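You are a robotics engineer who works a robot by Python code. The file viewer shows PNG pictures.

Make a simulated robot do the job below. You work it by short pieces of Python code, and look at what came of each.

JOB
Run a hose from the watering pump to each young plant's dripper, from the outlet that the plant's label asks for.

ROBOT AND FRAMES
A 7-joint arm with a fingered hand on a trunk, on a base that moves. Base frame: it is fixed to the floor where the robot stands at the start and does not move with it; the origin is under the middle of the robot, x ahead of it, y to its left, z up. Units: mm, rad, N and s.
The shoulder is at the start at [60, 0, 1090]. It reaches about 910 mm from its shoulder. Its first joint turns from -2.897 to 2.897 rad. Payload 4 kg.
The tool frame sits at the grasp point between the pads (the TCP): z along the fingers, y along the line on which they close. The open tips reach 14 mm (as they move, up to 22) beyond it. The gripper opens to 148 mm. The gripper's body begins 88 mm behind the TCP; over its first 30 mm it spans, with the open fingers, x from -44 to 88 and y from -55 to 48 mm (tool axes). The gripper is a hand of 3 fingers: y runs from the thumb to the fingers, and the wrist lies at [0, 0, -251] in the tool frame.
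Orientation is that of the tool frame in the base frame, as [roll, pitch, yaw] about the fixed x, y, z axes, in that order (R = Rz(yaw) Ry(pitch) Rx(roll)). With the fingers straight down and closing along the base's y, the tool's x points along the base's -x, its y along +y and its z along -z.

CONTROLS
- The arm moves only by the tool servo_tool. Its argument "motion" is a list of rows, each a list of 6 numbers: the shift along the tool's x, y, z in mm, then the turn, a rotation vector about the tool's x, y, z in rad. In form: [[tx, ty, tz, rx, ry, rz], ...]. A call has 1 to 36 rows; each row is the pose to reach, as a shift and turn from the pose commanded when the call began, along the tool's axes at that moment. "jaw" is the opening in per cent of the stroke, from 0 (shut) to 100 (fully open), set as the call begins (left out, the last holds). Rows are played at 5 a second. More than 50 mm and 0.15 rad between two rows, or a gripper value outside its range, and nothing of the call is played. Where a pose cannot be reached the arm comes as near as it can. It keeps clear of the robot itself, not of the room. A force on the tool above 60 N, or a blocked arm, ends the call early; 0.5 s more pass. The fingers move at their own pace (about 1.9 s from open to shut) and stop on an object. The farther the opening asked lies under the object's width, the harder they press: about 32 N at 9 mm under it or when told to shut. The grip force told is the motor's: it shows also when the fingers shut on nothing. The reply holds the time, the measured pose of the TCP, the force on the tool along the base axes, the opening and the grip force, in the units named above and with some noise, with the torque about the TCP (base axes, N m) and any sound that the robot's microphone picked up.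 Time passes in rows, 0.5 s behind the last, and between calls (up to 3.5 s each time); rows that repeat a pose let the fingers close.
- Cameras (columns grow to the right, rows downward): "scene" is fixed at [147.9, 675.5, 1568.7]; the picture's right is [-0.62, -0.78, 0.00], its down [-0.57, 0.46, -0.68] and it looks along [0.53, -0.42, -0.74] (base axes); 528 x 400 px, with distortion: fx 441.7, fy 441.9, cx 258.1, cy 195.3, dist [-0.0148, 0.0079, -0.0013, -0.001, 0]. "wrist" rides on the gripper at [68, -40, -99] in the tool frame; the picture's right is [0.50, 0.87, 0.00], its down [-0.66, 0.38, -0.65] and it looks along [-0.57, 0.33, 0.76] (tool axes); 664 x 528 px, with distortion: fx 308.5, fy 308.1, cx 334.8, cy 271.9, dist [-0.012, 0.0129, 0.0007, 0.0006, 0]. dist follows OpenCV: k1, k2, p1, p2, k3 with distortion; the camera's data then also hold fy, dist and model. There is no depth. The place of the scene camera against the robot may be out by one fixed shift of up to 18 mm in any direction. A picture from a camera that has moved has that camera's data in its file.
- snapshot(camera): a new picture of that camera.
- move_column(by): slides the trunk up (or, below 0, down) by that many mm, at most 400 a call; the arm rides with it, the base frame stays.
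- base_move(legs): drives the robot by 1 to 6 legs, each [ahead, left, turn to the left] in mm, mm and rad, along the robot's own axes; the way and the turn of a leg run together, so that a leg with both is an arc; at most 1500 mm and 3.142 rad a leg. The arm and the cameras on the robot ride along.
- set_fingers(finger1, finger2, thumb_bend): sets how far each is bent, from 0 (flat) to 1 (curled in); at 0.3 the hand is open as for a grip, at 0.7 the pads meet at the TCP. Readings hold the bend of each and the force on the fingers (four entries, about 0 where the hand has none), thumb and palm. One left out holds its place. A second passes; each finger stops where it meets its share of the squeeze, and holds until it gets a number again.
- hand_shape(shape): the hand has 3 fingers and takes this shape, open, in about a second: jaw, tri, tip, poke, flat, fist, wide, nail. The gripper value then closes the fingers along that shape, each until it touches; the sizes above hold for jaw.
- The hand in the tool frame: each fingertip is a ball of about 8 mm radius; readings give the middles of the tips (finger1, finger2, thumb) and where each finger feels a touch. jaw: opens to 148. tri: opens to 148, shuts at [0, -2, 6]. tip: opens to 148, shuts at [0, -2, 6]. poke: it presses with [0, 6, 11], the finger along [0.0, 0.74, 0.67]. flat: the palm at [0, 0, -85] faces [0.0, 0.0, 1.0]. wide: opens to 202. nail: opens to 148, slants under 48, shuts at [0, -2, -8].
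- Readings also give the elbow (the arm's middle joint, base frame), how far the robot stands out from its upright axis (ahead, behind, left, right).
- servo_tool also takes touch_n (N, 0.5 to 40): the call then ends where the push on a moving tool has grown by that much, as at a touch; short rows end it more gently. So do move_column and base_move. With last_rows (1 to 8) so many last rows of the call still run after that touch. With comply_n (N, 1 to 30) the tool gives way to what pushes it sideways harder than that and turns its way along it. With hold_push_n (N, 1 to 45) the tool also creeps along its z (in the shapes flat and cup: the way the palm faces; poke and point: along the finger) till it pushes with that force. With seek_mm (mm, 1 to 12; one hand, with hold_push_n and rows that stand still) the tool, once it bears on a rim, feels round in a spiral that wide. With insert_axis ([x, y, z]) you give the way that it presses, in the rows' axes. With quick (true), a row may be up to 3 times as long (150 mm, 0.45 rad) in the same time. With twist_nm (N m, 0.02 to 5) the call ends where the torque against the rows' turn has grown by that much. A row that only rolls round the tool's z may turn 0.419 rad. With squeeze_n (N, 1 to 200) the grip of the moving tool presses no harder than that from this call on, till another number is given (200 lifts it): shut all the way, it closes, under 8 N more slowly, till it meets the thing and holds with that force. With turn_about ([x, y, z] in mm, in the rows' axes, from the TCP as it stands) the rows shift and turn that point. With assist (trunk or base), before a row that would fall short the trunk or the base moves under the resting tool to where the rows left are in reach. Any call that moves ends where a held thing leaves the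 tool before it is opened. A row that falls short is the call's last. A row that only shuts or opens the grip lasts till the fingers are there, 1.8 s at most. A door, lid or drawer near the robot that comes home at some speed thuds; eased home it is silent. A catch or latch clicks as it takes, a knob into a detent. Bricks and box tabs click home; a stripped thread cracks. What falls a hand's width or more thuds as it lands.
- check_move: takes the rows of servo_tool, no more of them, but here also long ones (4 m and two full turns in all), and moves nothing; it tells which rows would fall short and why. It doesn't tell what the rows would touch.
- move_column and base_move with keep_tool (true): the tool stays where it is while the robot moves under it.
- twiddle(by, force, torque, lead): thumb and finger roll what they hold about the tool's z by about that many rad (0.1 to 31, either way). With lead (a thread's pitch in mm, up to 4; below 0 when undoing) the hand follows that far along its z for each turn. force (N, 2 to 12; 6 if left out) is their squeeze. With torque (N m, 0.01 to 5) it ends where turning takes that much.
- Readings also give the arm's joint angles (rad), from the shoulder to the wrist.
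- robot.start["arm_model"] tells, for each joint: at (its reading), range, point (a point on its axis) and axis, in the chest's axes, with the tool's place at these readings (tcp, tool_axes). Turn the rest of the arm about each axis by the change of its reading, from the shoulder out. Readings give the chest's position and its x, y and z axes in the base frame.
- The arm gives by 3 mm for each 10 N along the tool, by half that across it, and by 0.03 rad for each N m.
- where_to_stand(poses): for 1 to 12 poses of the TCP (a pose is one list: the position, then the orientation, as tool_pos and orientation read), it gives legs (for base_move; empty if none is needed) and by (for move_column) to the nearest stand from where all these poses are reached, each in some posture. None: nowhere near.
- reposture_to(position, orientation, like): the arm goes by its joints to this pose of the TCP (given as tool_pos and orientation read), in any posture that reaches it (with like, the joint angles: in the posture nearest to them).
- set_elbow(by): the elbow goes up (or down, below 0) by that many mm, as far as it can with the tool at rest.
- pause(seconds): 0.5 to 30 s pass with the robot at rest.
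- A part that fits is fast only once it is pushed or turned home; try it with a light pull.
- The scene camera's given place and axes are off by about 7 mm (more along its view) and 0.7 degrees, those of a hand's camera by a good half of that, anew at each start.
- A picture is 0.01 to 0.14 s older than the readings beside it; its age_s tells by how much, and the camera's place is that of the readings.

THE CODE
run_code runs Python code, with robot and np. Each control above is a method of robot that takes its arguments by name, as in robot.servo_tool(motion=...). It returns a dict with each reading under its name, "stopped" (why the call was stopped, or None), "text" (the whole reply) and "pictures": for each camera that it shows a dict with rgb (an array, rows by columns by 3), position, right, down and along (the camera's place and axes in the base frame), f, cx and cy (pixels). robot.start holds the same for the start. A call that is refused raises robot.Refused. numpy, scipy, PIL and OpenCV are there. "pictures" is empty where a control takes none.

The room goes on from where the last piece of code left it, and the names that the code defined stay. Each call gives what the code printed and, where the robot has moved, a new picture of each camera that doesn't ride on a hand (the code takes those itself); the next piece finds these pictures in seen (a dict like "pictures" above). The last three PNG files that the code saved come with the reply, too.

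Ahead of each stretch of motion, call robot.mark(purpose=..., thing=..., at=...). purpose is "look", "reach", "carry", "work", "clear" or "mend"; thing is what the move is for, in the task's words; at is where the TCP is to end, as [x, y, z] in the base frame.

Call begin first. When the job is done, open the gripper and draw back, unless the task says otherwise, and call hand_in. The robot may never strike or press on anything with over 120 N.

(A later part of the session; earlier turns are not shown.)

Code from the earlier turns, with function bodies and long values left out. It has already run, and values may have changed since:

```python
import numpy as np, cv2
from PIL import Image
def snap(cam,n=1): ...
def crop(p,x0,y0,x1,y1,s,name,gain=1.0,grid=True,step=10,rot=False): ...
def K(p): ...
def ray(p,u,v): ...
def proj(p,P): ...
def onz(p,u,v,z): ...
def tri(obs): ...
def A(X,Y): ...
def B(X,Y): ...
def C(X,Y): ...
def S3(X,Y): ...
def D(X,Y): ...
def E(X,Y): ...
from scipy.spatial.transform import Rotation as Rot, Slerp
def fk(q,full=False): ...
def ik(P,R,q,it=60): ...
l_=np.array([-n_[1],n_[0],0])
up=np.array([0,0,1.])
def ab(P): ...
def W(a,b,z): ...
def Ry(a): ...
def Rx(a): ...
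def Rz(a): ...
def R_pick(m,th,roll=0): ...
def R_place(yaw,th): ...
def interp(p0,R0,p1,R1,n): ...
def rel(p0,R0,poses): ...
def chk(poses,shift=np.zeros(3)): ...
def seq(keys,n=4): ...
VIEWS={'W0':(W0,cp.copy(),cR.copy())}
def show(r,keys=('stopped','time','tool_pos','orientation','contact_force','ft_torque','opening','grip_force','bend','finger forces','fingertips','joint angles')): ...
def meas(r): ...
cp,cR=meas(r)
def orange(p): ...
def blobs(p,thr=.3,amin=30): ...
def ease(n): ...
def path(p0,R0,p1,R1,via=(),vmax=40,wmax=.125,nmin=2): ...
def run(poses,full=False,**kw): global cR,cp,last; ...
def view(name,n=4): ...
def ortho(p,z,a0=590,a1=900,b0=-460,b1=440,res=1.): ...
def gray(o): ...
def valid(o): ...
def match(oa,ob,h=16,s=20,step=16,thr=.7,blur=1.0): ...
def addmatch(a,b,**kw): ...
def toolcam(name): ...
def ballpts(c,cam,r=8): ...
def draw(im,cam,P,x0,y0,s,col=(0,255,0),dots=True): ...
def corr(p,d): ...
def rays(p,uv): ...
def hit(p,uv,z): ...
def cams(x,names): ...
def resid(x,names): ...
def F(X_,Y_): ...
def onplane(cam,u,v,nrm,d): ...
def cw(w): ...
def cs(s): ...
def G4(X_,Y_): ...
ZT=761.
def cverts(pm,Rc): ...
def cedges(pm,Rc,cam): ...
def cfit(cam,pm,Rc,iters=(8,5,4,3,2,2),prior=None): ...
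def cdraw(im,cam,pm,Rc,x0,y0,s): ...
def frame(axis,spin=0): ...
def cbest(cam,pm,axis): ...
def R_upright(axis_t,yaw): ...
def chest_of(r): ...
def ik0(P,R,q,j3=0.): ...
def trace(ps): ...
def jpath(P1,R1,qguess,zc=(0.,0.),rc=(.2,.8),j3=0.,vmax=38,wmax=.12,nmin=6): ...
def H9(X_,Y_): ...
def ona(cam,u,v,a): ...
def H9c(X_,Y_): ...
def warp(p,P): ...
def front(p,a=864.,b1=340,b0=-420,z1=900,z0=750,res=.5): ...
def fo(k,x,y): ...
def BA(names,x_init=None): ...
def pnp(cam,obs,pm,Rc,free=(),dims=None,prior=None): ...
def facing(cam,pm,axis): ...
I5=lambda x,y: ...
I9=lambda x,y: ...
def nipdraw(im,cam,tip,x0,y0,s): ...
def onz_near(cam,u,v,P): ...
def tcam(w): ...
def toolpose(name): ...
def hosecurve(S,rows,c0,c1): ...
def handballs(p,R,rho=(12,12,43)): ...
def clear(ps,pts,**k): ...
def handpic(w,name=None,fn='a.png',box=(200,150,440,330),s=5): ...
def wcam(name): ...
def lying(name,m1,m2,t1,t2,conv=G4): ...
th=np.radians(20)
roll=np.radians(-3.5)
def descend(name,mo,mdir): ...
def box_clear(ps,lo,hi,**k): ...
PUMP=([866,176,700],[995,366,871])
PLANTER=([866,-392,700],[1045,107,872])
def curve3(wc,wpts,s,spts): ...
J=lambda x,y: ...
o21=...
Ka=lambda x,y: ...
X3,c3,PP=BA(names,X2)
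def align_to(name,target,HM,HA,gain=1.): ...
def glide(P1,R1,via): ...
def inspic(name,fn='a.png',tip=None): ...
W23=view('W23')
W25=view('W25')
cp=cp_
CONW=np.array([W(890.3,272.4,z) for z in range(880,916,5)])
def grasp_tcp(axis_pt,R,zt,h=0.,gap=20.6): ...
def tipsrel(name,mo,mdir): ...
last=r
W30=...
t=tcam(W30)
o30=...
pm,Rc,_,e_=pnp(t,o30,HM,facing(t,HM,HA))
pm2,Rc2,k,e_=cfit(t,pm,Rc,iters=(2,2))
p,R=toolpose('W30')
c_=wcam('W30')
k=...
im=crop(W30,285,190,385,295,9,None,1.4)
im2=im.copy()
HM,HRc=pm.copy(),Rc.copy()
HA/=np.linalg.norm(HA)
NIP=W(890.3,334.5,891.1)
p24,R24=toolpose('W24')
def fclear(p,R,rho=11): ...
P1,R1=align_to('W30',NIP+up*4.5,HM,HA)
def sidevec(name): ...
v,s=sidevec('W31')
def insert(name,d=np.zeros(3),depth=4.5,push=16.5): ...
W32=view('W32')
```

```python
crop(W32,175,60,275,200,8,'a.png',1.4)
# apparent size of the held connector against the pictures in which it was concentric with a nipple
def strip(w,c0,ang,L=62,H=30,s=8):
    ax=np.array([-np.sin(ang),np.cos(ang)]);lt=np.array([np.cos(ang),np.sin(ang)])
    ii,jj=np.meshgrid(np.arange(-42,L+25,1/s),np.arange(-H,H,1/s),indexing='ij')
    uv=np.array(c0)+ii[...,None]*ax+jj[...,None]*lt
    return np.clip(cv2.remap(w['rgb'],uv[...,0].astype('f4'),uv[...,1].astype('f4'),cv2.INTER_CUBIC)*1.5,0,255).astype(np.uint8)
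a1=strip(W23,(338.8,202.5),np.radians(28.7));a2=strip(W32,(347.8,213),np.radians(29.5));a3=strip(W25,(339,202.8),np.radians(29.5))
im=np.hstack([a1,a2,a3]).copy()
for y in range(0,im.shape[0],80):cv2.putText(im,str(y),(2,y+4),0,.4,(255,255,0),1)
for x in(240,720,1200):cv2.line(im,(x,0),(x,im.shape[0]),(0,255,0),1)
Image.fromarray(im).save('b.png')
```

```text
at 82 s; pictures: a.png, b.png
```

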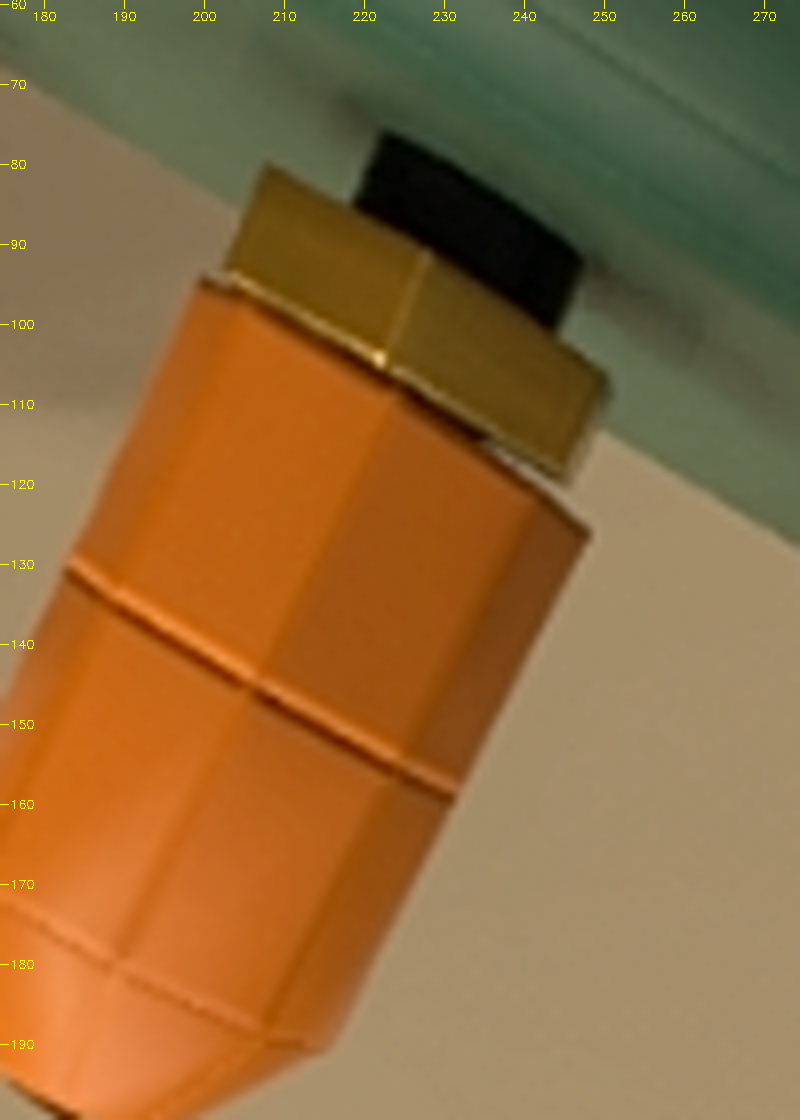

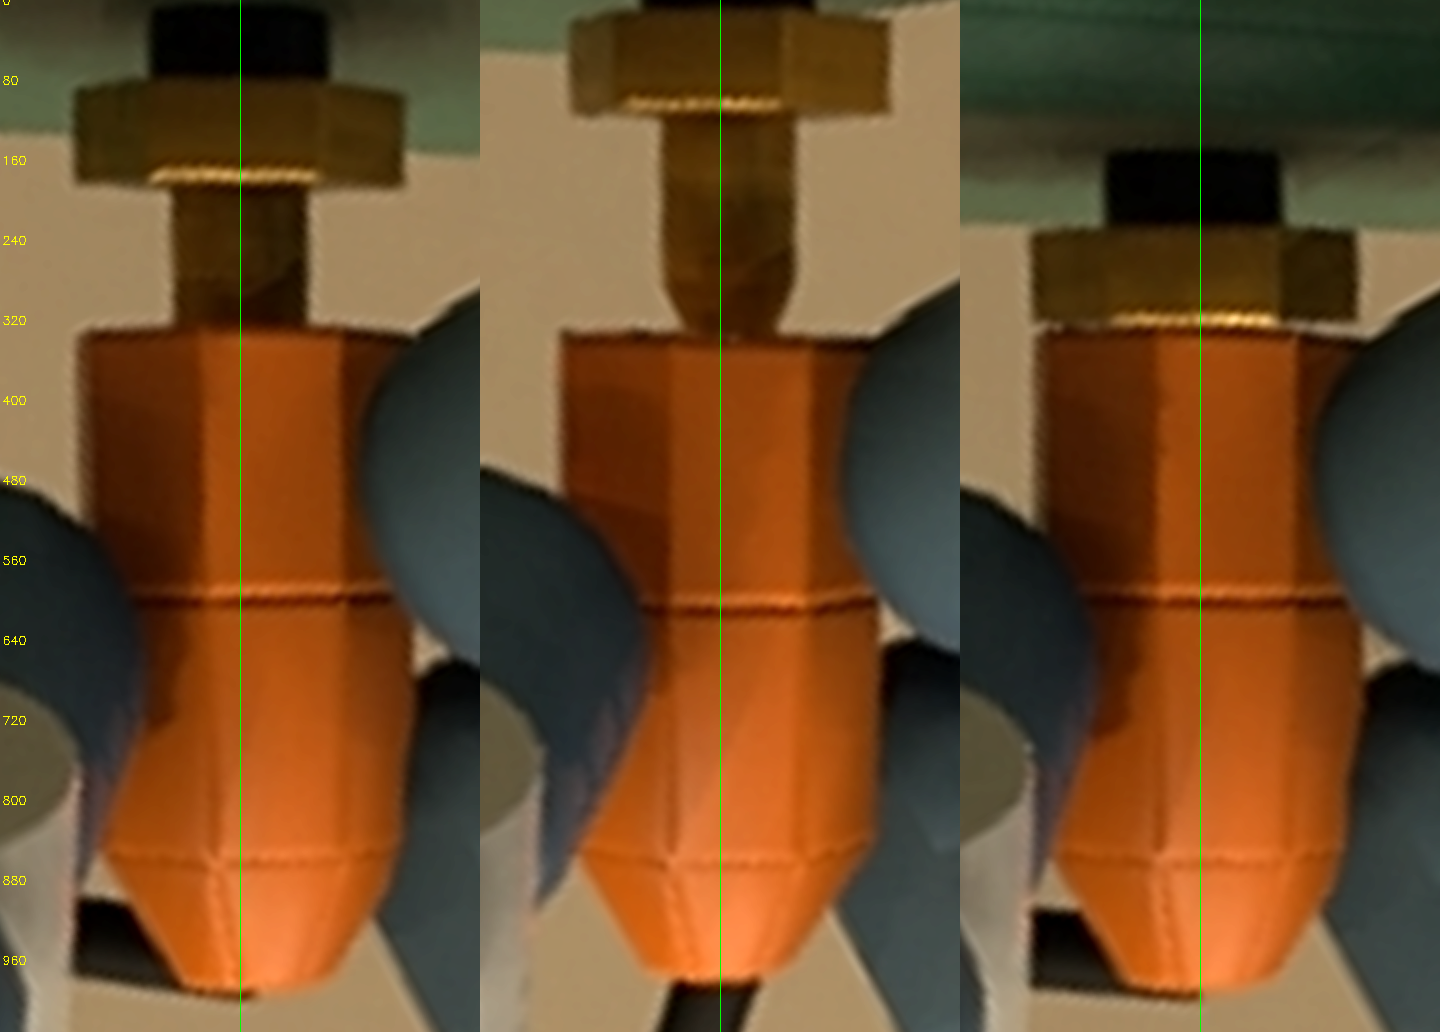

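```python
c_=wcam('W32')
wk=(175+396/8-.5,60+373/8-.5);dl=(280+584/7-.5,135+385/7-.5)
print('on a=890.3: weekly',ona(c_,*wk,890.3),'daily',ona(c_,*dl,890.3),'cam',ab(c_['position']))
for a in(887,888.5,890.3,892,893.5):print(a,(ona(c_,*dl,a)-ona(c_,*wk,a)))
# same check in the view from which WEEKLY was fitted
c21=wcam('W21')
for a in(888.5,890.3,892):print('W21',a,ona(c21,*Ka(956,837),a)-ona(c21,*Ka(255.5,320),a),ona(c21,*Ka(255.5,320),a)-ona(c21,215+340/10-.5,428/10-.5,a))
# connector depth: the same automatic fit on all pictures
for nm,init in(('W21',(np.array([14.63,-7.22,18.36]),None)),('W22',None),('W23',None),('W25',None),('W30',(HM,HRc)),('W31',None),('W32',None)):
    t=tcam(VIEWS[nm][0])
    if nm=='W21':st=pnp(t,o21,init[0],facing(t,init[0],HA))[:2]
    elif init:st=init
    a_,b_,k,e_=cfit(t,*st,iters=(3,2,2,1.5));p,R=toolpose(nm);print(nm,a_,b_[:,2],k,round(e_,2),'mouth',ab(p+R@a_),'groove',ab(p+R@(a_+b_[:,2]*14)))
```

```text
on a=890.3: weekly [890.3  272.41 879.17] daily [890.3  334.8  879.53] cam [757.93 289.58 885.19]
887 [-0.   60.83  0.35]
888.5 [ 0.   61.54  0.36]
890.3 [ 0.   62.39  0.36]
892 [-0.   63.19  0.36]
893.5 [ 0.   63.9   0.37]
W21 888.5 [ 0.   61.08 -0.23] [ 0.   60.92  0.05]
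W21 890.3 [ 0.   61.89 -0.23] [-0.   61.74  0.05]
W21 892 [ 0.   62.66 -0.23] [ 0.   62.5   0.05]
W21 [15.91 -7.02 15.91] [-0.92 -0.02 -0.4 ] 61 0.18 mouth [872.71 264.87 912.85] groove [872.56 264.74 926.85]
W22 [16.21 -7.19 15.34] [-0.92 -0.02 -0.4 ] 65 0.19 mouth [888.24 271.92 896.39] groove [888.27 271.89 910.39]
W23 [15.39 -7.34 16.57] [-0.89 -0.03 -0.45] 57 0.18 mouth [888.39 271.68 888.4 ] groove [887.75 271.31 902.38]
W25 [14.75 -7.15 17.36] [-0.89 -0.07 -0.45] 59 0.21 mouth [889.58 271.85 879.98] groove [889.12 270.97 893.95]
W30 [13.68 -1.96 15.42] [-0.92 -0.02 -0.38] 62 0.2 mouth [872.96 335.25 915.72] groove [873.27 334.99 929.71]
W31 [13.57 -1.92 15.67] [-0.92 -0.02 -0.38] 62 0.18 mouth [888.91 335.46 895.62] groove [888.97 335.46 909.62]
W32 [13.2  -1.79 15.52] [-0.92 -0.04 -0.39] 59 0.23 mouth [888.43 333.51 891.58] groove [888.28 333.21 905.57]
at 82 s; pictures: none, as the robot has not moved
```

```python
axis=list(map(float,cR.T@-up))
r=run([(cp,cR)]*3,full=False,hold_push_n=19,seek_mm=3,insert_axis=axis)
W33=view('W33');inspic('W33');crop(W33,200,100,520,340,4,'b.png',1.4,step=20)
```

```text
time: 86.2
tool_pos: [746.1, 573.7, 896.1]
orientation: [-3.042, 1.21, -2.718]
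contact_force: [-0.4, -1.4, 3.5]
mean force: [-0.56, 0.73, 6.91]
ft_torque: [0.0, 0.0, 0.01]
opening: 12.3
grip_force: 26.0
bend: [0.68, 0.65, 0.67]
finger forces: [13.0, 13.5, 0.1, 0.1, 25.5, 0.0]
fingertips: [[5.3, 12.7, 7.0], [-13.1, 11.1, 7.5], [-0.1, -14.8, 5.9]]
touch: [[6.4, 8.2, 15.4], [-11.9, 6.3, 8.4], [-0.7, -10.7, 8.5]]
joint angles: [-1.731, 1.333, -1.012, 1.662, 0.866, -0.227, -1.176]
joints allow a turn about the tool's z of: [6.283, -4.538]
the tool went since the first touch: [-0.3, 0.3, -12.6]
heard: snap
stopped in row 3: it sank and bears again, or is held from two sides; the commanded pose is now the measured one
meas-cmd [0. 0. 0.] [0. 0. 0.]
mouth [889.9  333.06 878.29] axis [-0.04  0.02  1.  ] nipple [890.3 334.5 891.1]
at 86 s; pictures: scene, a.png, b.png
```

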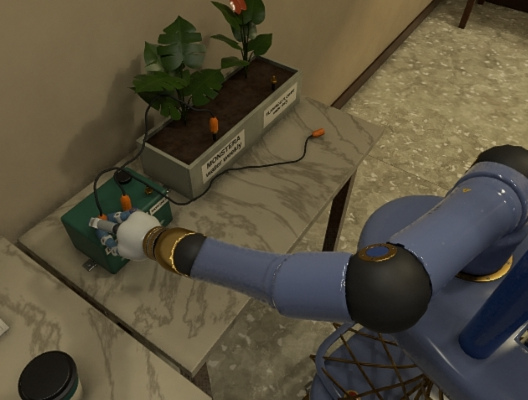

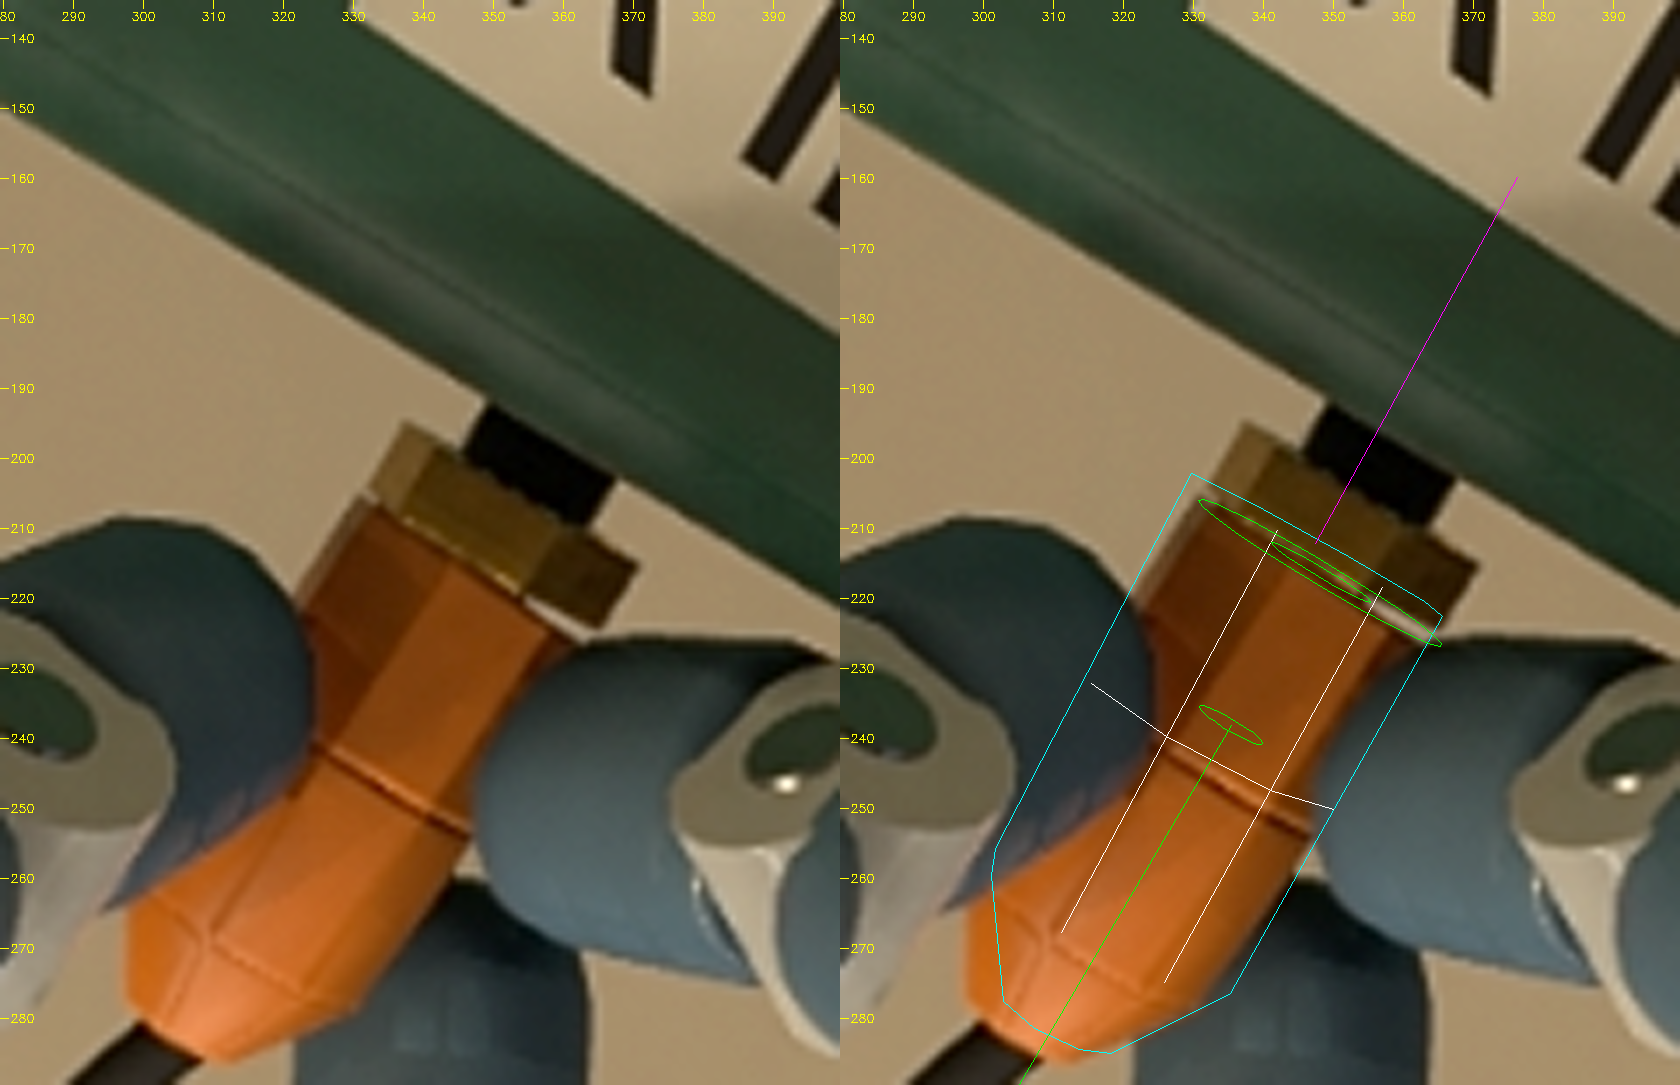

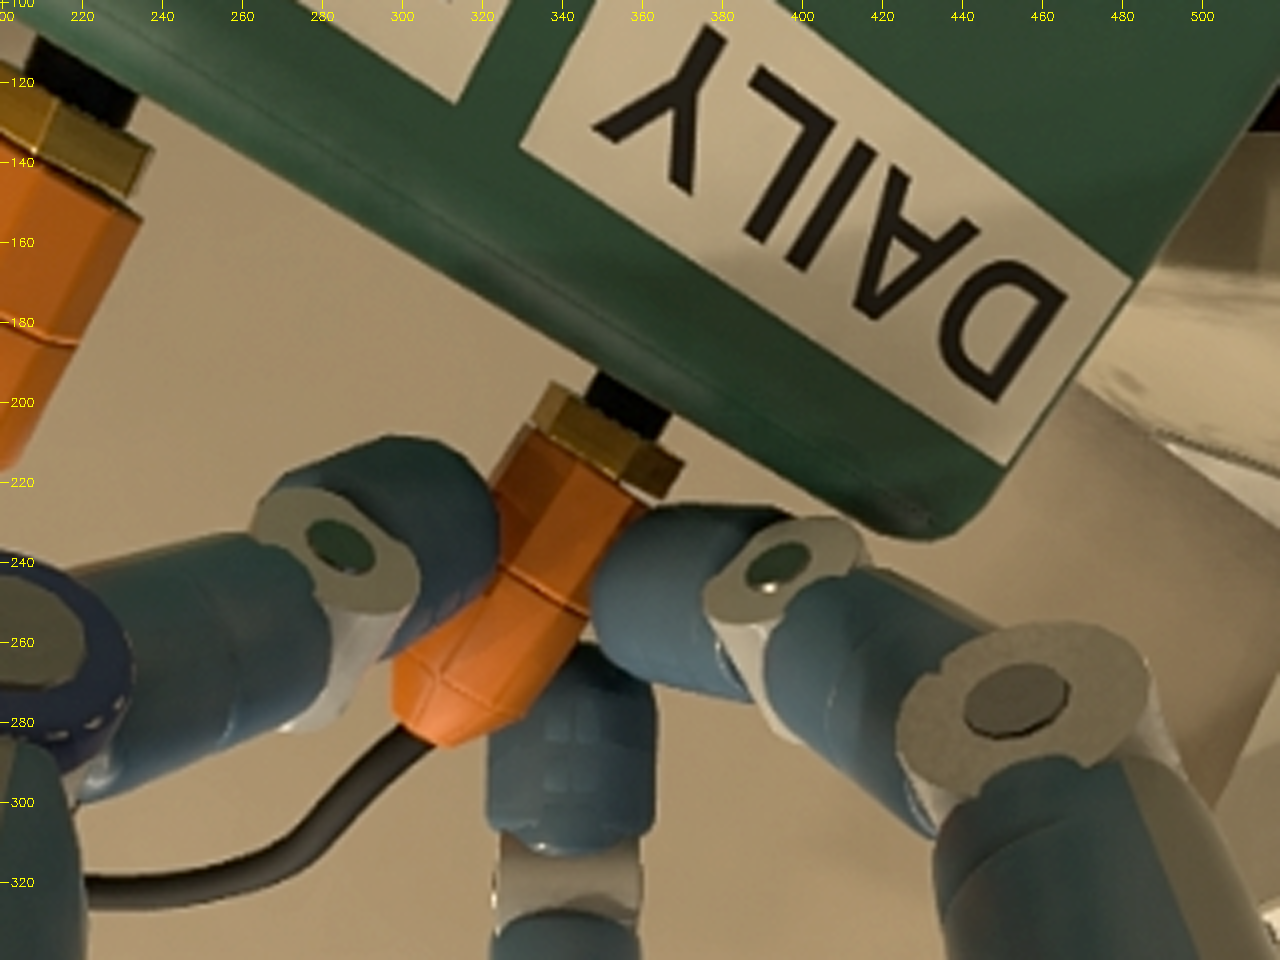

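```python
rv=Rot.from_matrix(cR.T@R1).as_rotvec();piv=HM+HA*15;p0,R0=cp.copy(),cR.copy();ps=[]
for s,z in((.3,2),(.7,4.2),(1,5.8),(1,6.3),(1,6.3)):
    R_=R0@Rot.from_rotvec(rv*s).as_matrix();ps.append((p0+R0@piv-R_@piv+up*z+l_*.8*s,R_))
r=run(ps)
W34=view('W34');inspic('W34')
if r['contact_force'][2]<-2.0:
    robot.mark(purpose='clear',thing='long hose connector on the DAILY outlet',at=list(map(float,cp-cR[:,2]*55)))
    r=robot.set_fingers(finger1=0.665,finger2=0.61,thumb_bend=0.575);last=r;show(r)
    W35=view('W35');crop(W35,160,100,520,340,4,'b.png',1.4,step=20)
    S35=snap('scene',8);crop(S35,270,100,360,180,10,'c.png',1.3)
```

```text
time: 87.4
tool_pos: [746.3, 574.5, 898.9]
orientation: [-3.074, 1.167, -2.751]
contact_force: [-2.7, -2.5, -7.4]
ft_torque: [-0.05, 0.18, -0.06]
opening: 12.4
grip_force: 26.6
bend: [0.67, 0.65, 0.67]
finger forces: [12.8, 13.1, 0.0, 0.0, 27.2, 0.0]
fingertips: [[6.0, 12.1, 7.5], [-11.0, 11.8, 7.3], [-0.1, -14.8, 5.9]]
touch: [[6.8, 6.8, 15.5], [-11.1, 7.4, 7.9], [-1.2, -10.8, 8.0]]
joint angles: [-1.71, 1.288, -0.995, 1.658, 0.829, -0.192, -1.183]
joints allow a turn about the tool's z of: [6.283, -4.538]
meas-cmd [ 0.32  0.02 -3.88] [-0.29  0.47 -0.11]
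mouth [889.62 334.2  879.7 ] axis [0.01 0.01 1.  ] nipple [890.3 334.5 891.1]
stopped: None
time: 88.7
tool_pos: [746.9, 577.5, 901.4]
orientation: [-3.076, 1.177, -2.752]
contact_force: [1.0, 5.1, 0.7]
ft_torque: [0.07, -0.04, 0.01]
opening: 28.8
grip_force: 1.9
bend: [0.66, 0.61, 0.57]
finger forces: [4.4, 0.0, 0.0, 0.0, 0.1, 0.0]
fingertips: [[12.4, 9.7, 6.1], [-20.8, 13.2, 6.8], [-0.4, -33.4, 5.6]]
joint angles: [-1.712, 1.292, -1.0, 1.651, 0.833, -0.194, -1.183]
at 89 s; pictures: scene, a.png, b.png, c.png
```

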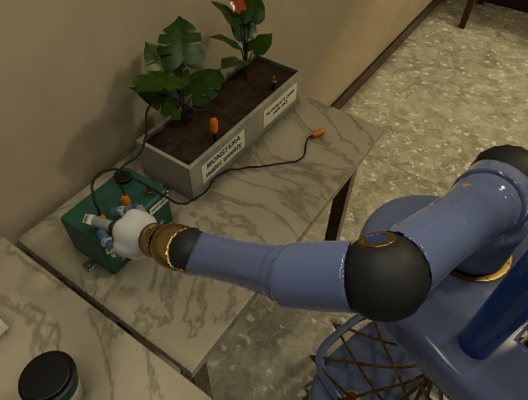

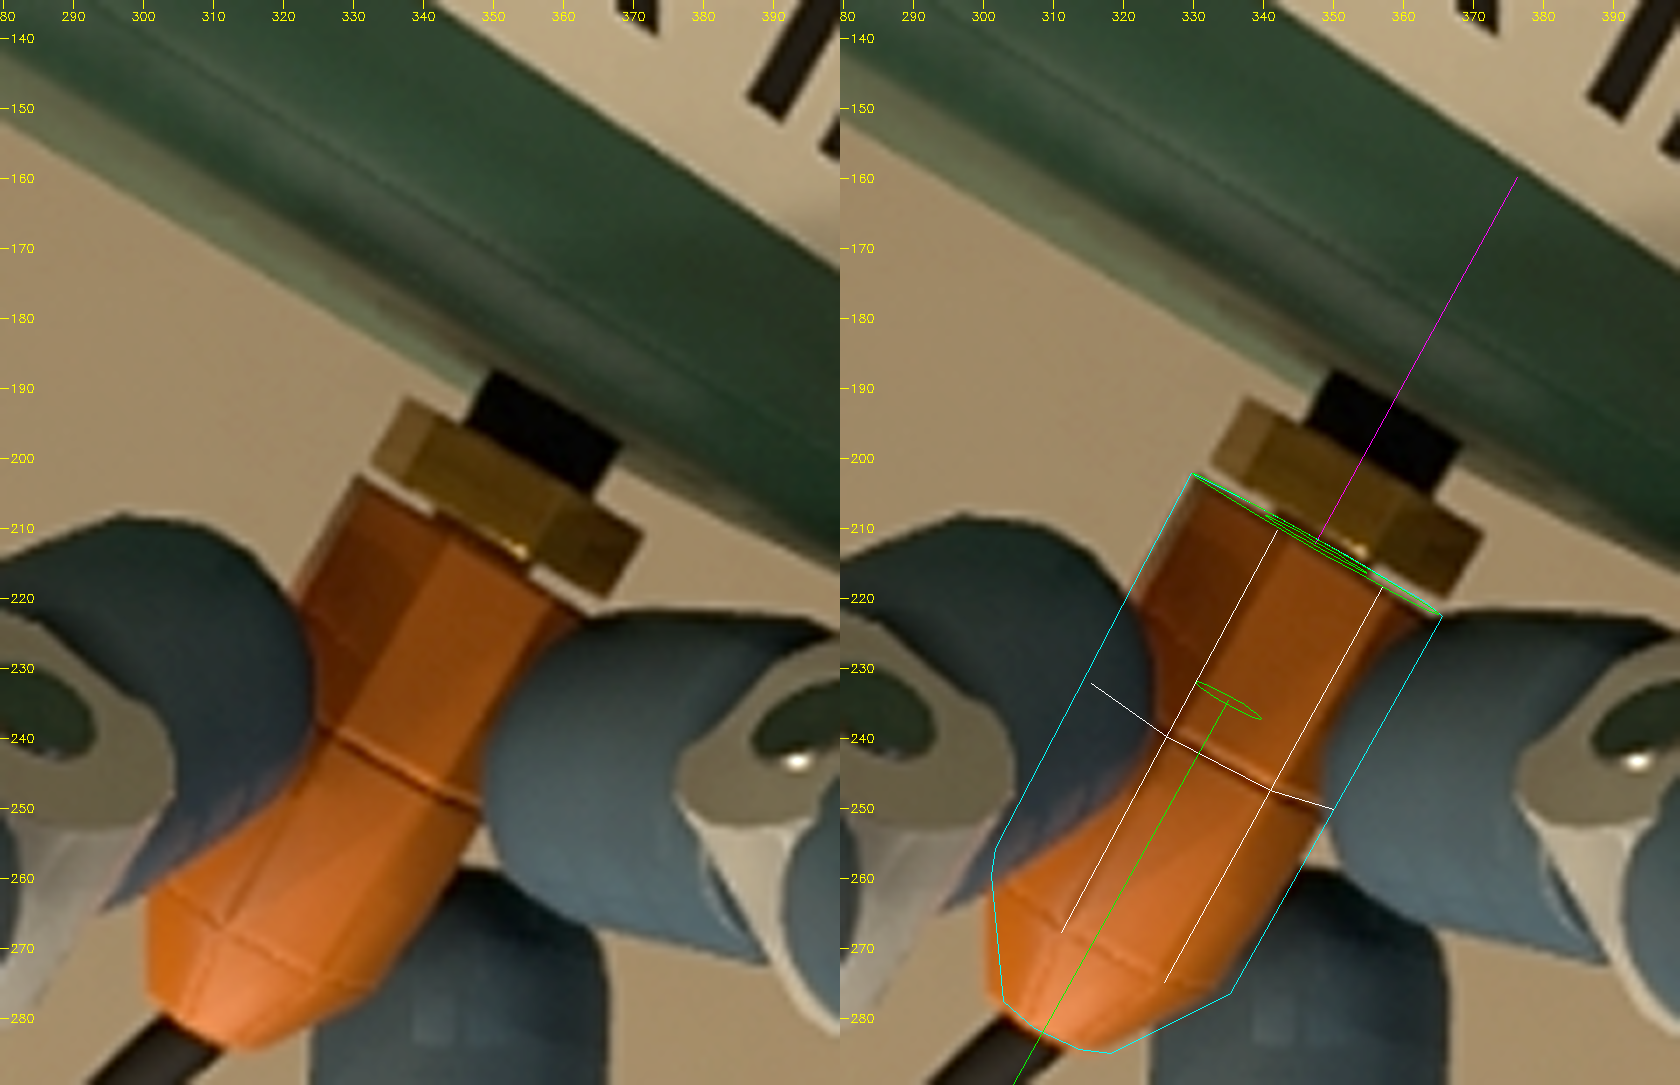

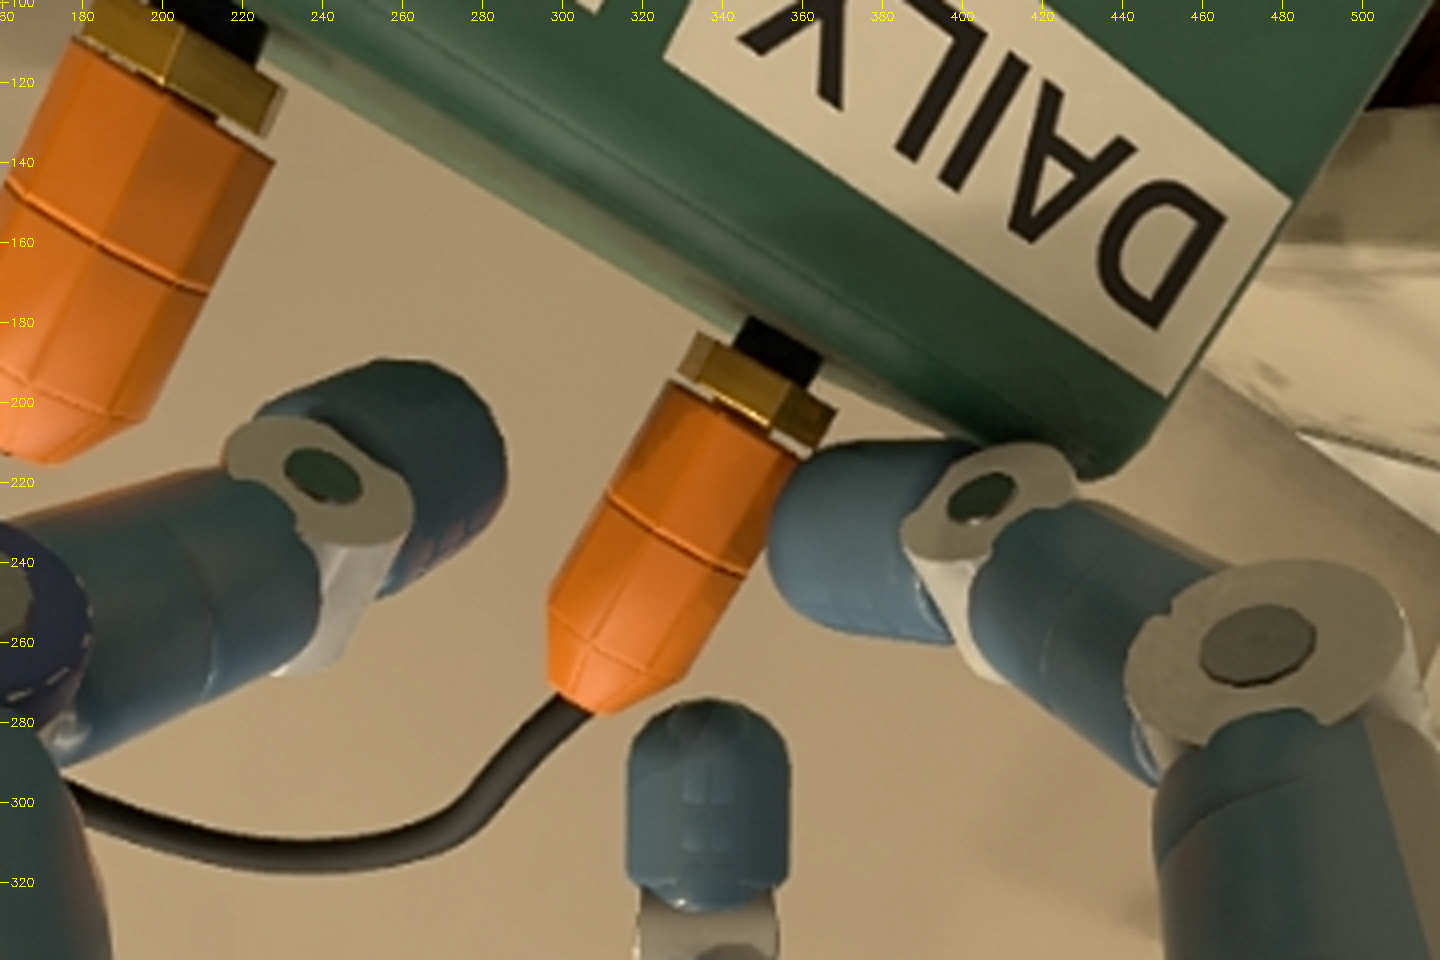

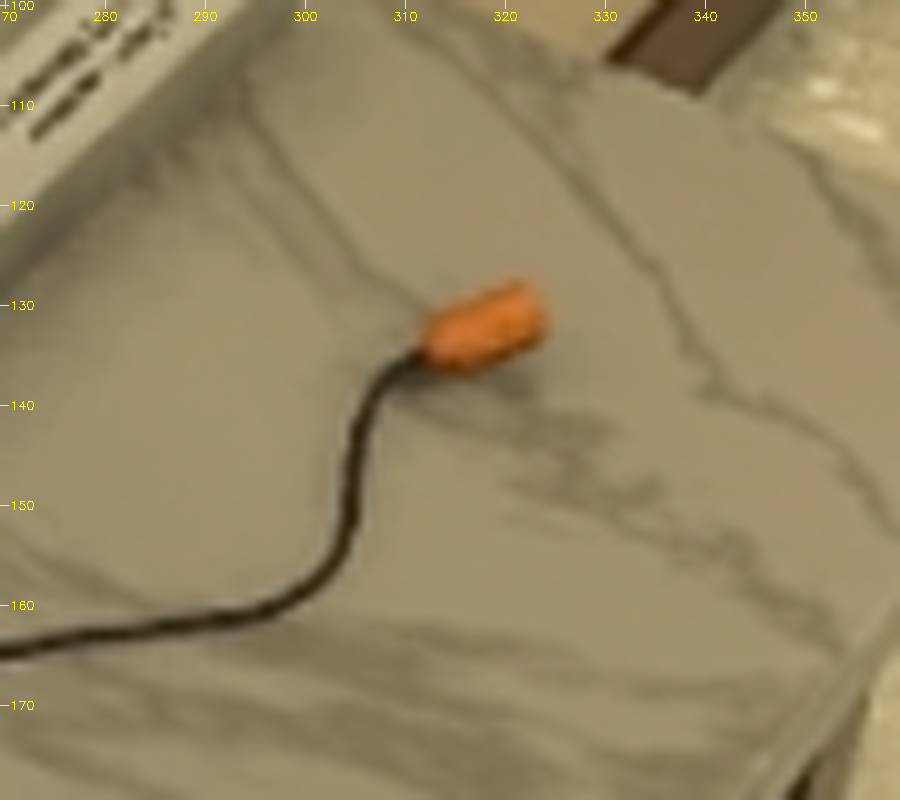

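```python
s=cs(S35);Lc=lambda x,y:(270+x/10-.5,100+y/10-.5)
ctr=onz(s,*Lc(486,329),770);b_=onz(s,*Lc(428,352),770);m_=onz(s,*Lc(532,308),770);print(ab(ctr),ab(b_),ab(m_))
print('calib on first place',ab(onz(s,336.02,118.85,770)),'true',ab(np.array(tri([(c3['W0'],195.99,261.59),(c3['W1'],177.81,127.01),(c3['S0'],336.02,118.85)])[0])))
mdir=(m_-b_)/np.linalg.norm(m_-b_);print(ab(mdir))
G=ctr+mdir*2;Rg=R_pick(mdir,th,roll);hov=grasp_tcp(G,Rg,ZT,45)
yy=cR[:,1].copy();yy[2]=0
cp_=cp.copy()
pre=[(cp+yy*a-cR[:,2]*b,cR) for a,b in((4,1.5),(7,7),(7,18),(4,32))]
cp=pre[-1][0];ps,qs=jpath(hov,Rg,[.35,.9,0,1.7,-1.,.6,-2.3],zc=(70,150),rc=(1.5,1.3),j3=-.15,vmax=44);cp=cp_
ps=pre+ps
for (p,R),q in zip(ps[4:],qs):print(ab(p).round(),ab(R[:,2]),q)
COND=np.array([W(890.3,334.5,z) for z in range(880,916,5)]+[W(890.3,272.4,z) for z in range(880,916,5)]+[W(893,-17.5,z) for z in range(880,930,5)])
print(np.array(clear(ps,COND,rho=(16,25,33)))-9);print(box_clear(ps,*PUMP,rho=(16,25,33)));print(box_clear(ps,*PLANTER,rho=(16,25,33)))
ck=robot.check_move(motion=rel(cp,cR,ps))['text'];print(ck)
```

```text
[ 744.44 -289.72  770.  ] [ 752.72 -271.48  770.  ] [ 738.4  -305.41  770.  ]
calib on first place [ 732.24 -373.64  770.  ] true [ 730.24 -367.72  774.62]
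[-0.39 -0.92  0.  ]
[853. 307. 920.] [ 0.9  -0.02 -0.43] [-1.77  1.17 -1.    1.8   0.82 -0.18 -1.22]
[853. 272. 925.] [ 0.87 -0.06 -0.49] [-1.71  1.08 -0.98  1.85  0.79 -0.15 -1.27]
[849. 239. 931.] [ 0.83 -0.09 -0.55] [-1.66  0.97 -0.95  1.9   0.75 -0.11 -1.33]
[843. 207. 937.] [ 0.78 -0.11 -0.61] [-1.59  0.86 -0.92  1.95  0.7  -0.08 -1.39]
[835. 179. 942.] [ 0.73 -0.11 -0.67] [-1.52  0.76 -0.88  2.    0.66 -0.04 -1.46]
[826. 153. 947.] [ 0.68 -0.1  -0.72] [-1.44  0.66 -0.84  2.04  0.61  0.01 -1.54]
[817. 129. 951.] [ 0.64 -0.08 -0.77] [-1.36  0.58 -0.8   2.06  0.55  0.05 -1.61]
[808. 107. 954.] [ 0.59 -0.07 -0.8 ] [-1.27  0.51 -0.76  2.08  0.5   0.1  -1.7 ]
[801.  84. 956.] [ 0.55 -0.06 -0.83] [-1.18  0.46 -0.72  2.1   0.44  0.15 -1.78]
[794.  62. 956.] [ 0.51 -0.06 -0.86] [-1.09  0.42 -0.67  2.1   0.38  0.2  -1.87]
[790.  38. 955.] [ 0.47 -0.07 -0.88] [-0.99  0.4  -0.63  2.09  0.32  0.26 -1.96]
[786.  14. 952.] [ 0.43 -0.09 -0.9 ] [-0.9   0.4  -0.58  2.07  0.26  0.31 -2.05]
[783. -12. 947.] [ 0.38 -0.11 -0.92] [-0.81  0.41 -0.54  2.04  0.2   0.36 -2.14]
[780. -39. 940.] [ 0.33 -0.14 -0.93] [-0.71  0.43 -0.49  2.01  0.14  0.42 -2.23]
[778. -67. 932.] [ 0.27 -0.17 -0.95] [-0.62  0.46 -0.45  1.97  0.08  0.47 -2.31]
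[775. -95. 922.] [ 0.21 -0.2  -0.96] [-0.53  0.5  -0.41  1.92  0.02  0.52 -2.4 ]
[ 772. -124.  911.] [ 0.15 -0.23 -0.96] [-0.44  0.55 -0.36  1.87 -0.03  0.57 -2.48]
[ 767. -152.  898.] [ 0.09 -0.25 -0.96] [-0.36  0.6  -0.32  1.82 -0.09  0.61 -2.56]
[ 762. -179.  885.] [ 0.03 -0.27 -0.96] [-0.28  0.65 -0.29  1.76 -0.14  0.66 -2.64]
[ 756. -205.  872.] [-0.02 -0.28 -0.96] [-0.21  0.71 -0.25  1.71 -0.18  0.7  -2.7 ]
[ 750. -229.  858.] [-0.07 -0.29 -0.95] [-0.15  0.76 -0.22  1.66 -0.23  0.73 -2.77]
[ 743. -250.  846.] [-0.12 -0.29 -0.95] [-0.09  0.81 -0.19  1.61 -0.27  0.77 -2.82]
[ 737. -268.  834.] [-0.16 -0.29 -0.94] [-0.04  0.85 -0.17  1.56 -0.3   0.8  -2.87]
[ 731. -284.  824.] [-0.19 -0.29 -0.94] [ 0.01  0.89 -0.15  1.53 -0.33  0.82 -2.91]
[ -1   4   9  18  13  16  24  50  78 104 118 105  95  87  82  80  80  80
  84  94 106 123 141 153 168 184 200 204]
[2, 6, 13, 23, 26, 31, 38, 46, 56, 68, 85, 102, 117, 132, 148, 164, 180, 198, 217, 236, 257, 280, 305, 329, 348, 366, 381, 390]
[175, 179, 182, 183, 155, 127, 103, 83, 73, 73, 80, 85, 90, 92, 92, 91, 88, 85, 82, 77, 71, 68, 64, 62, 61, 60, 63, 67]
every row is in reach
fingertips at the last pose, as now bent (base frame): [[771.0, -76.0, 824.0], [768.0, -43.0, 811.0], [811.0, -68.0, 816.0]]
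at 89 s; pictures: scene
```

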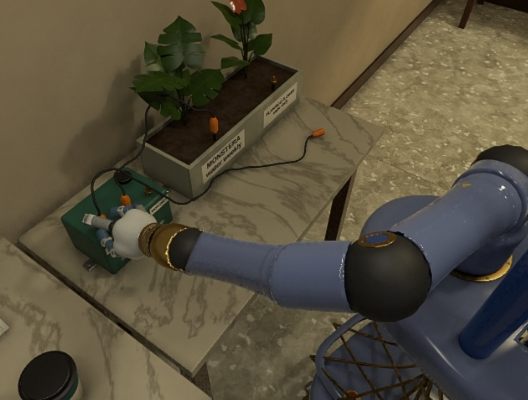

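```python
cp_=cp.copy()
pre=[(cp+yy*a-cR[:,2]*b,cR) for a,b in((4,1.5),(7,8),(7,22),(5,44),(0,68))]
cp=pre[-1][0];ps,qs=jpath(hov,Rg,[.35,.9,0,1.7,-1.,.6,-2.3],zc=(50,150),rc=(2.2,1.5),j3=.1,vmax=44);cp=cp_
ps=pre+ps;P=np.array([p for p,R in ps]);P2=P.copy()
for i in range(3,8):P2[i]=(P[i-1]+2*P[i]+P[i+1])/4
ps=[(p,R) for p,(_,R) in zip(P2,ps)]
print([ab(p).round().tolist() for p,R in ps]);print(qs[-1],len(ps))
c1=np.array(clear(ps,COND,rho=(16,25,33)))-9;print(c1);print(box_clear(ps,*PLANTER,rho=(16,25,33)))
ck=robot.check_move(motion=rel(cp,cR,ps))['text'];print(ck)
if ck.startswith('every row') and c1[3:].min()>25:
    robot.mark(purpose='reach',thing='long hose, dripper end',at=list(map(float,grasp_tcp(G,Rg,ZT))))
    r=run(ps)
    r=robot.set_fingers(finger1=0.69,finger2=0.69,thumb_bend=0.51);last=r;show(r)
    W36=view('W36');S36=snap('scene',6);handpic(W36);crop(S36,50,60,370,290,4,'b.png',1.4,step=20)
```

```text
[[878.0, 340.0, 903.0], [872.0, 343.0, 906.0], [859.0, 343.0, 911.0], [838.0, 339.0, 920.0], [822.0, 328.0, 927.0], [817.0, 304.0, 932.0], [814.0, 274.0, 936.0], [809.0, 245.0, 940.0], [801.0, 219.0, 944.0], [791.0, 196.0, 947.0], [781.0, 175.0, 951.0], [771.0, 156.0, 954.0], [764.0, 137.0, 956.0], [758.0, 118.0, 957.0], [754.0, 99.0, 957.0], [752.0, 77.0, 956.0], [752.0, 54.0, 953.0], [754.0, 29.0, 949.0], [756.0, 3.0, 943.0], [758.0, -25.0, 936.0], [760.0, -54.0, 928.0], [761.0, -84.0, 918.0], [761.0, -114.0, 907.0], [760.0, -144.0, 895.0], [757.0, -172.0, 882.0], [753.0, -199.0, 869.0], [748.0, -225.0, 857.0], [742.0, -247.0, 845.0], [736.0, -267.0, 833.0], [731.0, -284.0, 824.0]]
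[ 0.17  0.89  0.1   1.53 -0.57  0.88 -2.75] 30
[ -1   5  12  29  43  50  51  57  73  92 112 131 149 148 138 128 117 108
 102 101 103 107 114 127 136 148 164 181 198 204]
[175, 180, 183, 187, 182, 165, 143, 124, 111, 105, 106, 110, 115, 119, 119, 118, 116, 112, 107, 100, 92, 84, 77, 71, 65, 63, 61, 59, 62, 67]
every row is in reach
fingertips at the last pose, as now bent (base frame): [[771.0, -76.0, 824.0], [768.0, -43.0, 811.0], [811.0, -68.0, 816.0]]
time: 95.3
tool_pos: [779.8, -62.1, 823.2]
orientation: [3.072, -0.349, -1.66]
contact_force: [-0.7, 0.0, 0.4]
ft_torque: [0.0, -0.01, 0.0]
opening: 27.4
grip_force: 0.0
bend: [0.66, 0.61, 0.57]
finger forces: [0.1, 0.1, 0.1, 0.1, 0.0, 0.1]
fingertips: [[13.1, 8.3, 5.5], [-20.8, 13.2, 6.8], [0.2, -31.8, 5.8]]
joint angles: [0.061, 0.89, -0.063, 1.525, -0.412, 0.838, -2.847]
joints allow a turn about the tool's z of: [6.283, -0.524]
meas-cmd [-1.5   0.12 -0.38] [-0.01  0.25 -0.27]
stopped: None
time: 96.1
tool_pos: [779.8, -61.9, 823.3]
orientation: [3.075, -0.353, -1.661]
contact_force: [0.2, -0.8, 0.8]
ft_torque: [-0.01, -0.02, -0.01]
opening: 33.9
grip_force: 0.0
bend: [0.69, 0.69, 0.51]
finger forces: [0.0, 0.0, 0.1, 0.0, 0.0, 0.0]
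fingertips: [[7.6, 5.5, 6.4], [-9.1, 5.2, 5.4], [-0.1, -43.4, 6.4]]
joint angles: [0.059, 0.888, -0.065, 1.529, -0.412, 0.836, -2.845]
at 96 s; pictures: scene, a.png, b.png
```

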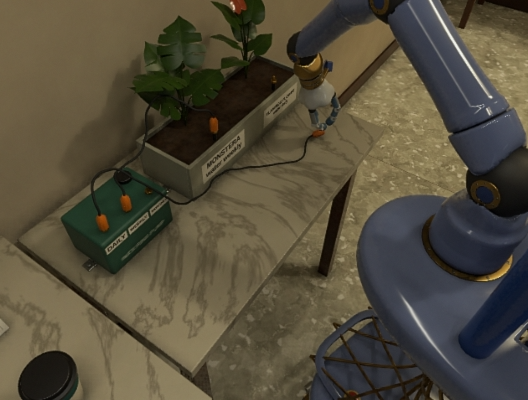

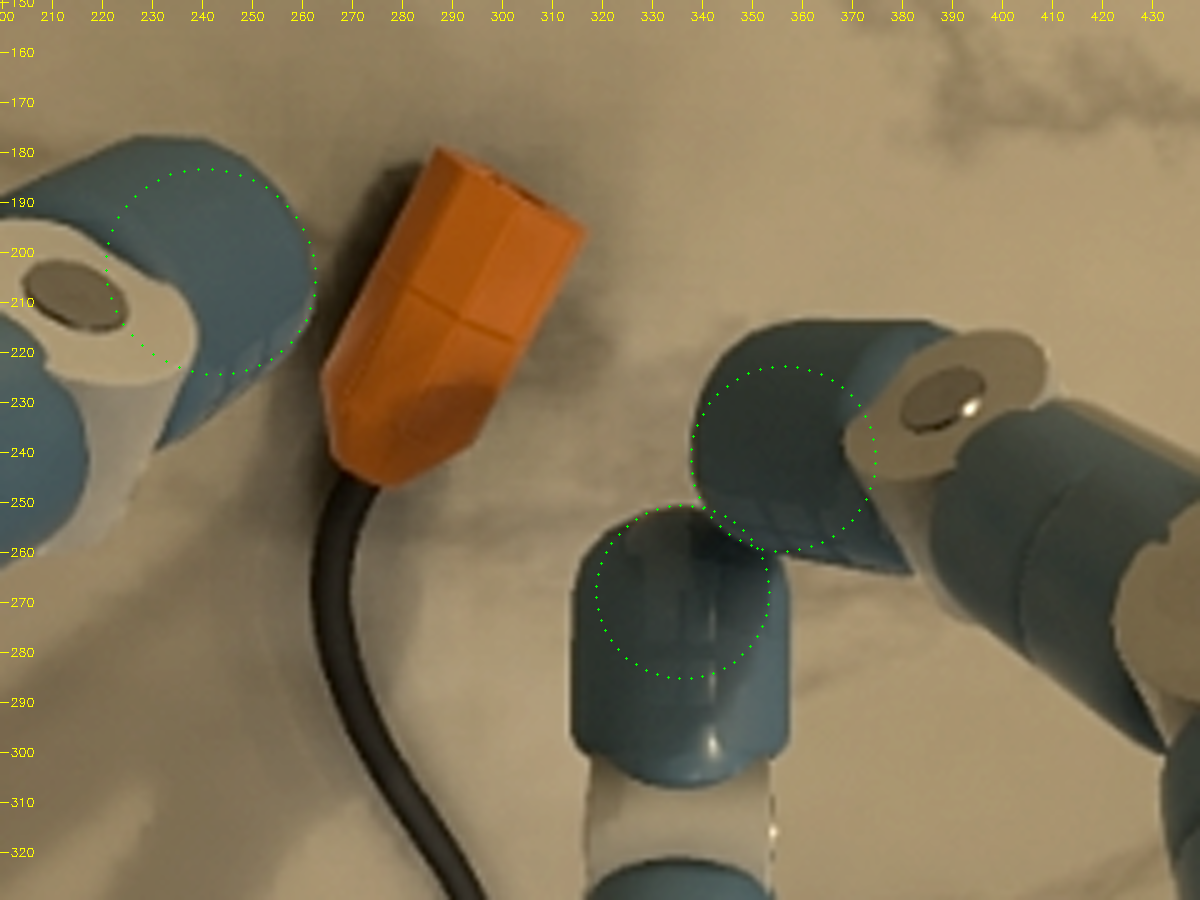

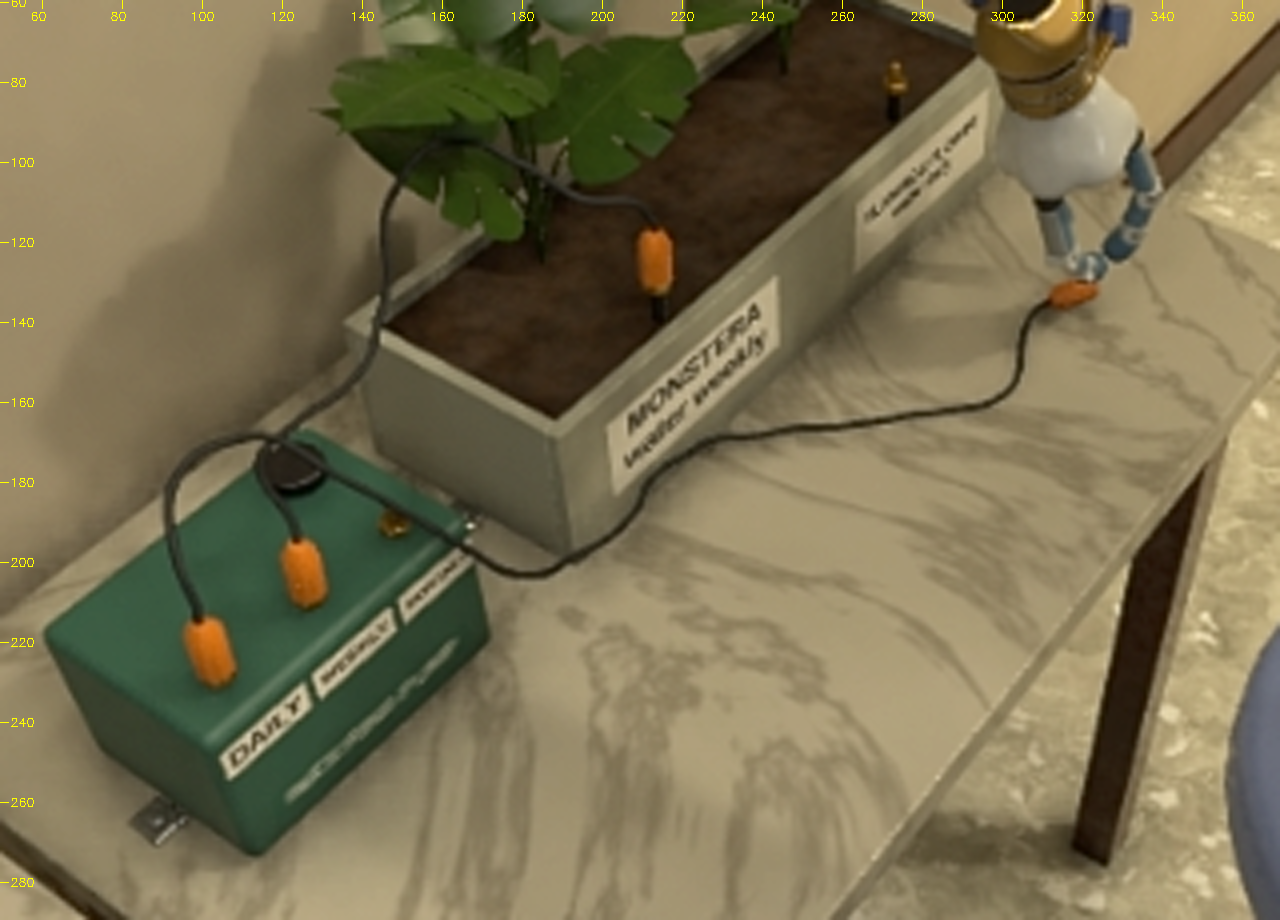

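```python
mo,mdir=lying('W36',(438,148),(587,230),(321,380),(472,446))
mo=mo+mdir*.4
r=descend('W36',mo,mdir)
W37=view('W37');handpic(W37);tipsrel('W37',mo,mdir)
```

```text
mouth [ 738.19 -302.68  770.5 ] dir [-0.42 -0.91  0.  ] width 18.5 len 28.3
target [ 732.36 -279.18  778.58] rows 20
time: 100.1
tool_pos: [783.1, -57.5, 778.6]
orientation: [3.083, -0.346, -1.681]
contact_force: [0.1, -0.2, 1.8]
ft_torque: [-0.02, -0.12, 0.03]
opening: 33.5
grip_force: 1.5
bend: [0.69, 0.69, 0.52]
finger forces: [0.1, 0.0, 0.0, 0.0, 2.5, 0.0]
fingertips: [[7.6, 5.5, 6.4], [-9.1, 5.2, 5.4], [-0.3, -42.5, 7.1]]
touch: [-, -, [-5.5, -45.9, 15.2]]
joint angles: [0.058, 0.988, -0.065, 1.491, -0.417, 0.778, -2.796]
joints allow a turn about the tool's z of: [6.283, -0.524]
stopped in row 18: the force on the tool changed by as much as was asked; the commanded pose now lies on the row's line, as far along as the tool got
meas-cmd [0. 0. 0.] [0. 0. 0.]
along 9.5 side 19.4 z 775.9
along 25.6 side 19.5 z 771.1
along 17.0 side -28.3 z 769.9
at 100 s; pictures: scene, a.png
```

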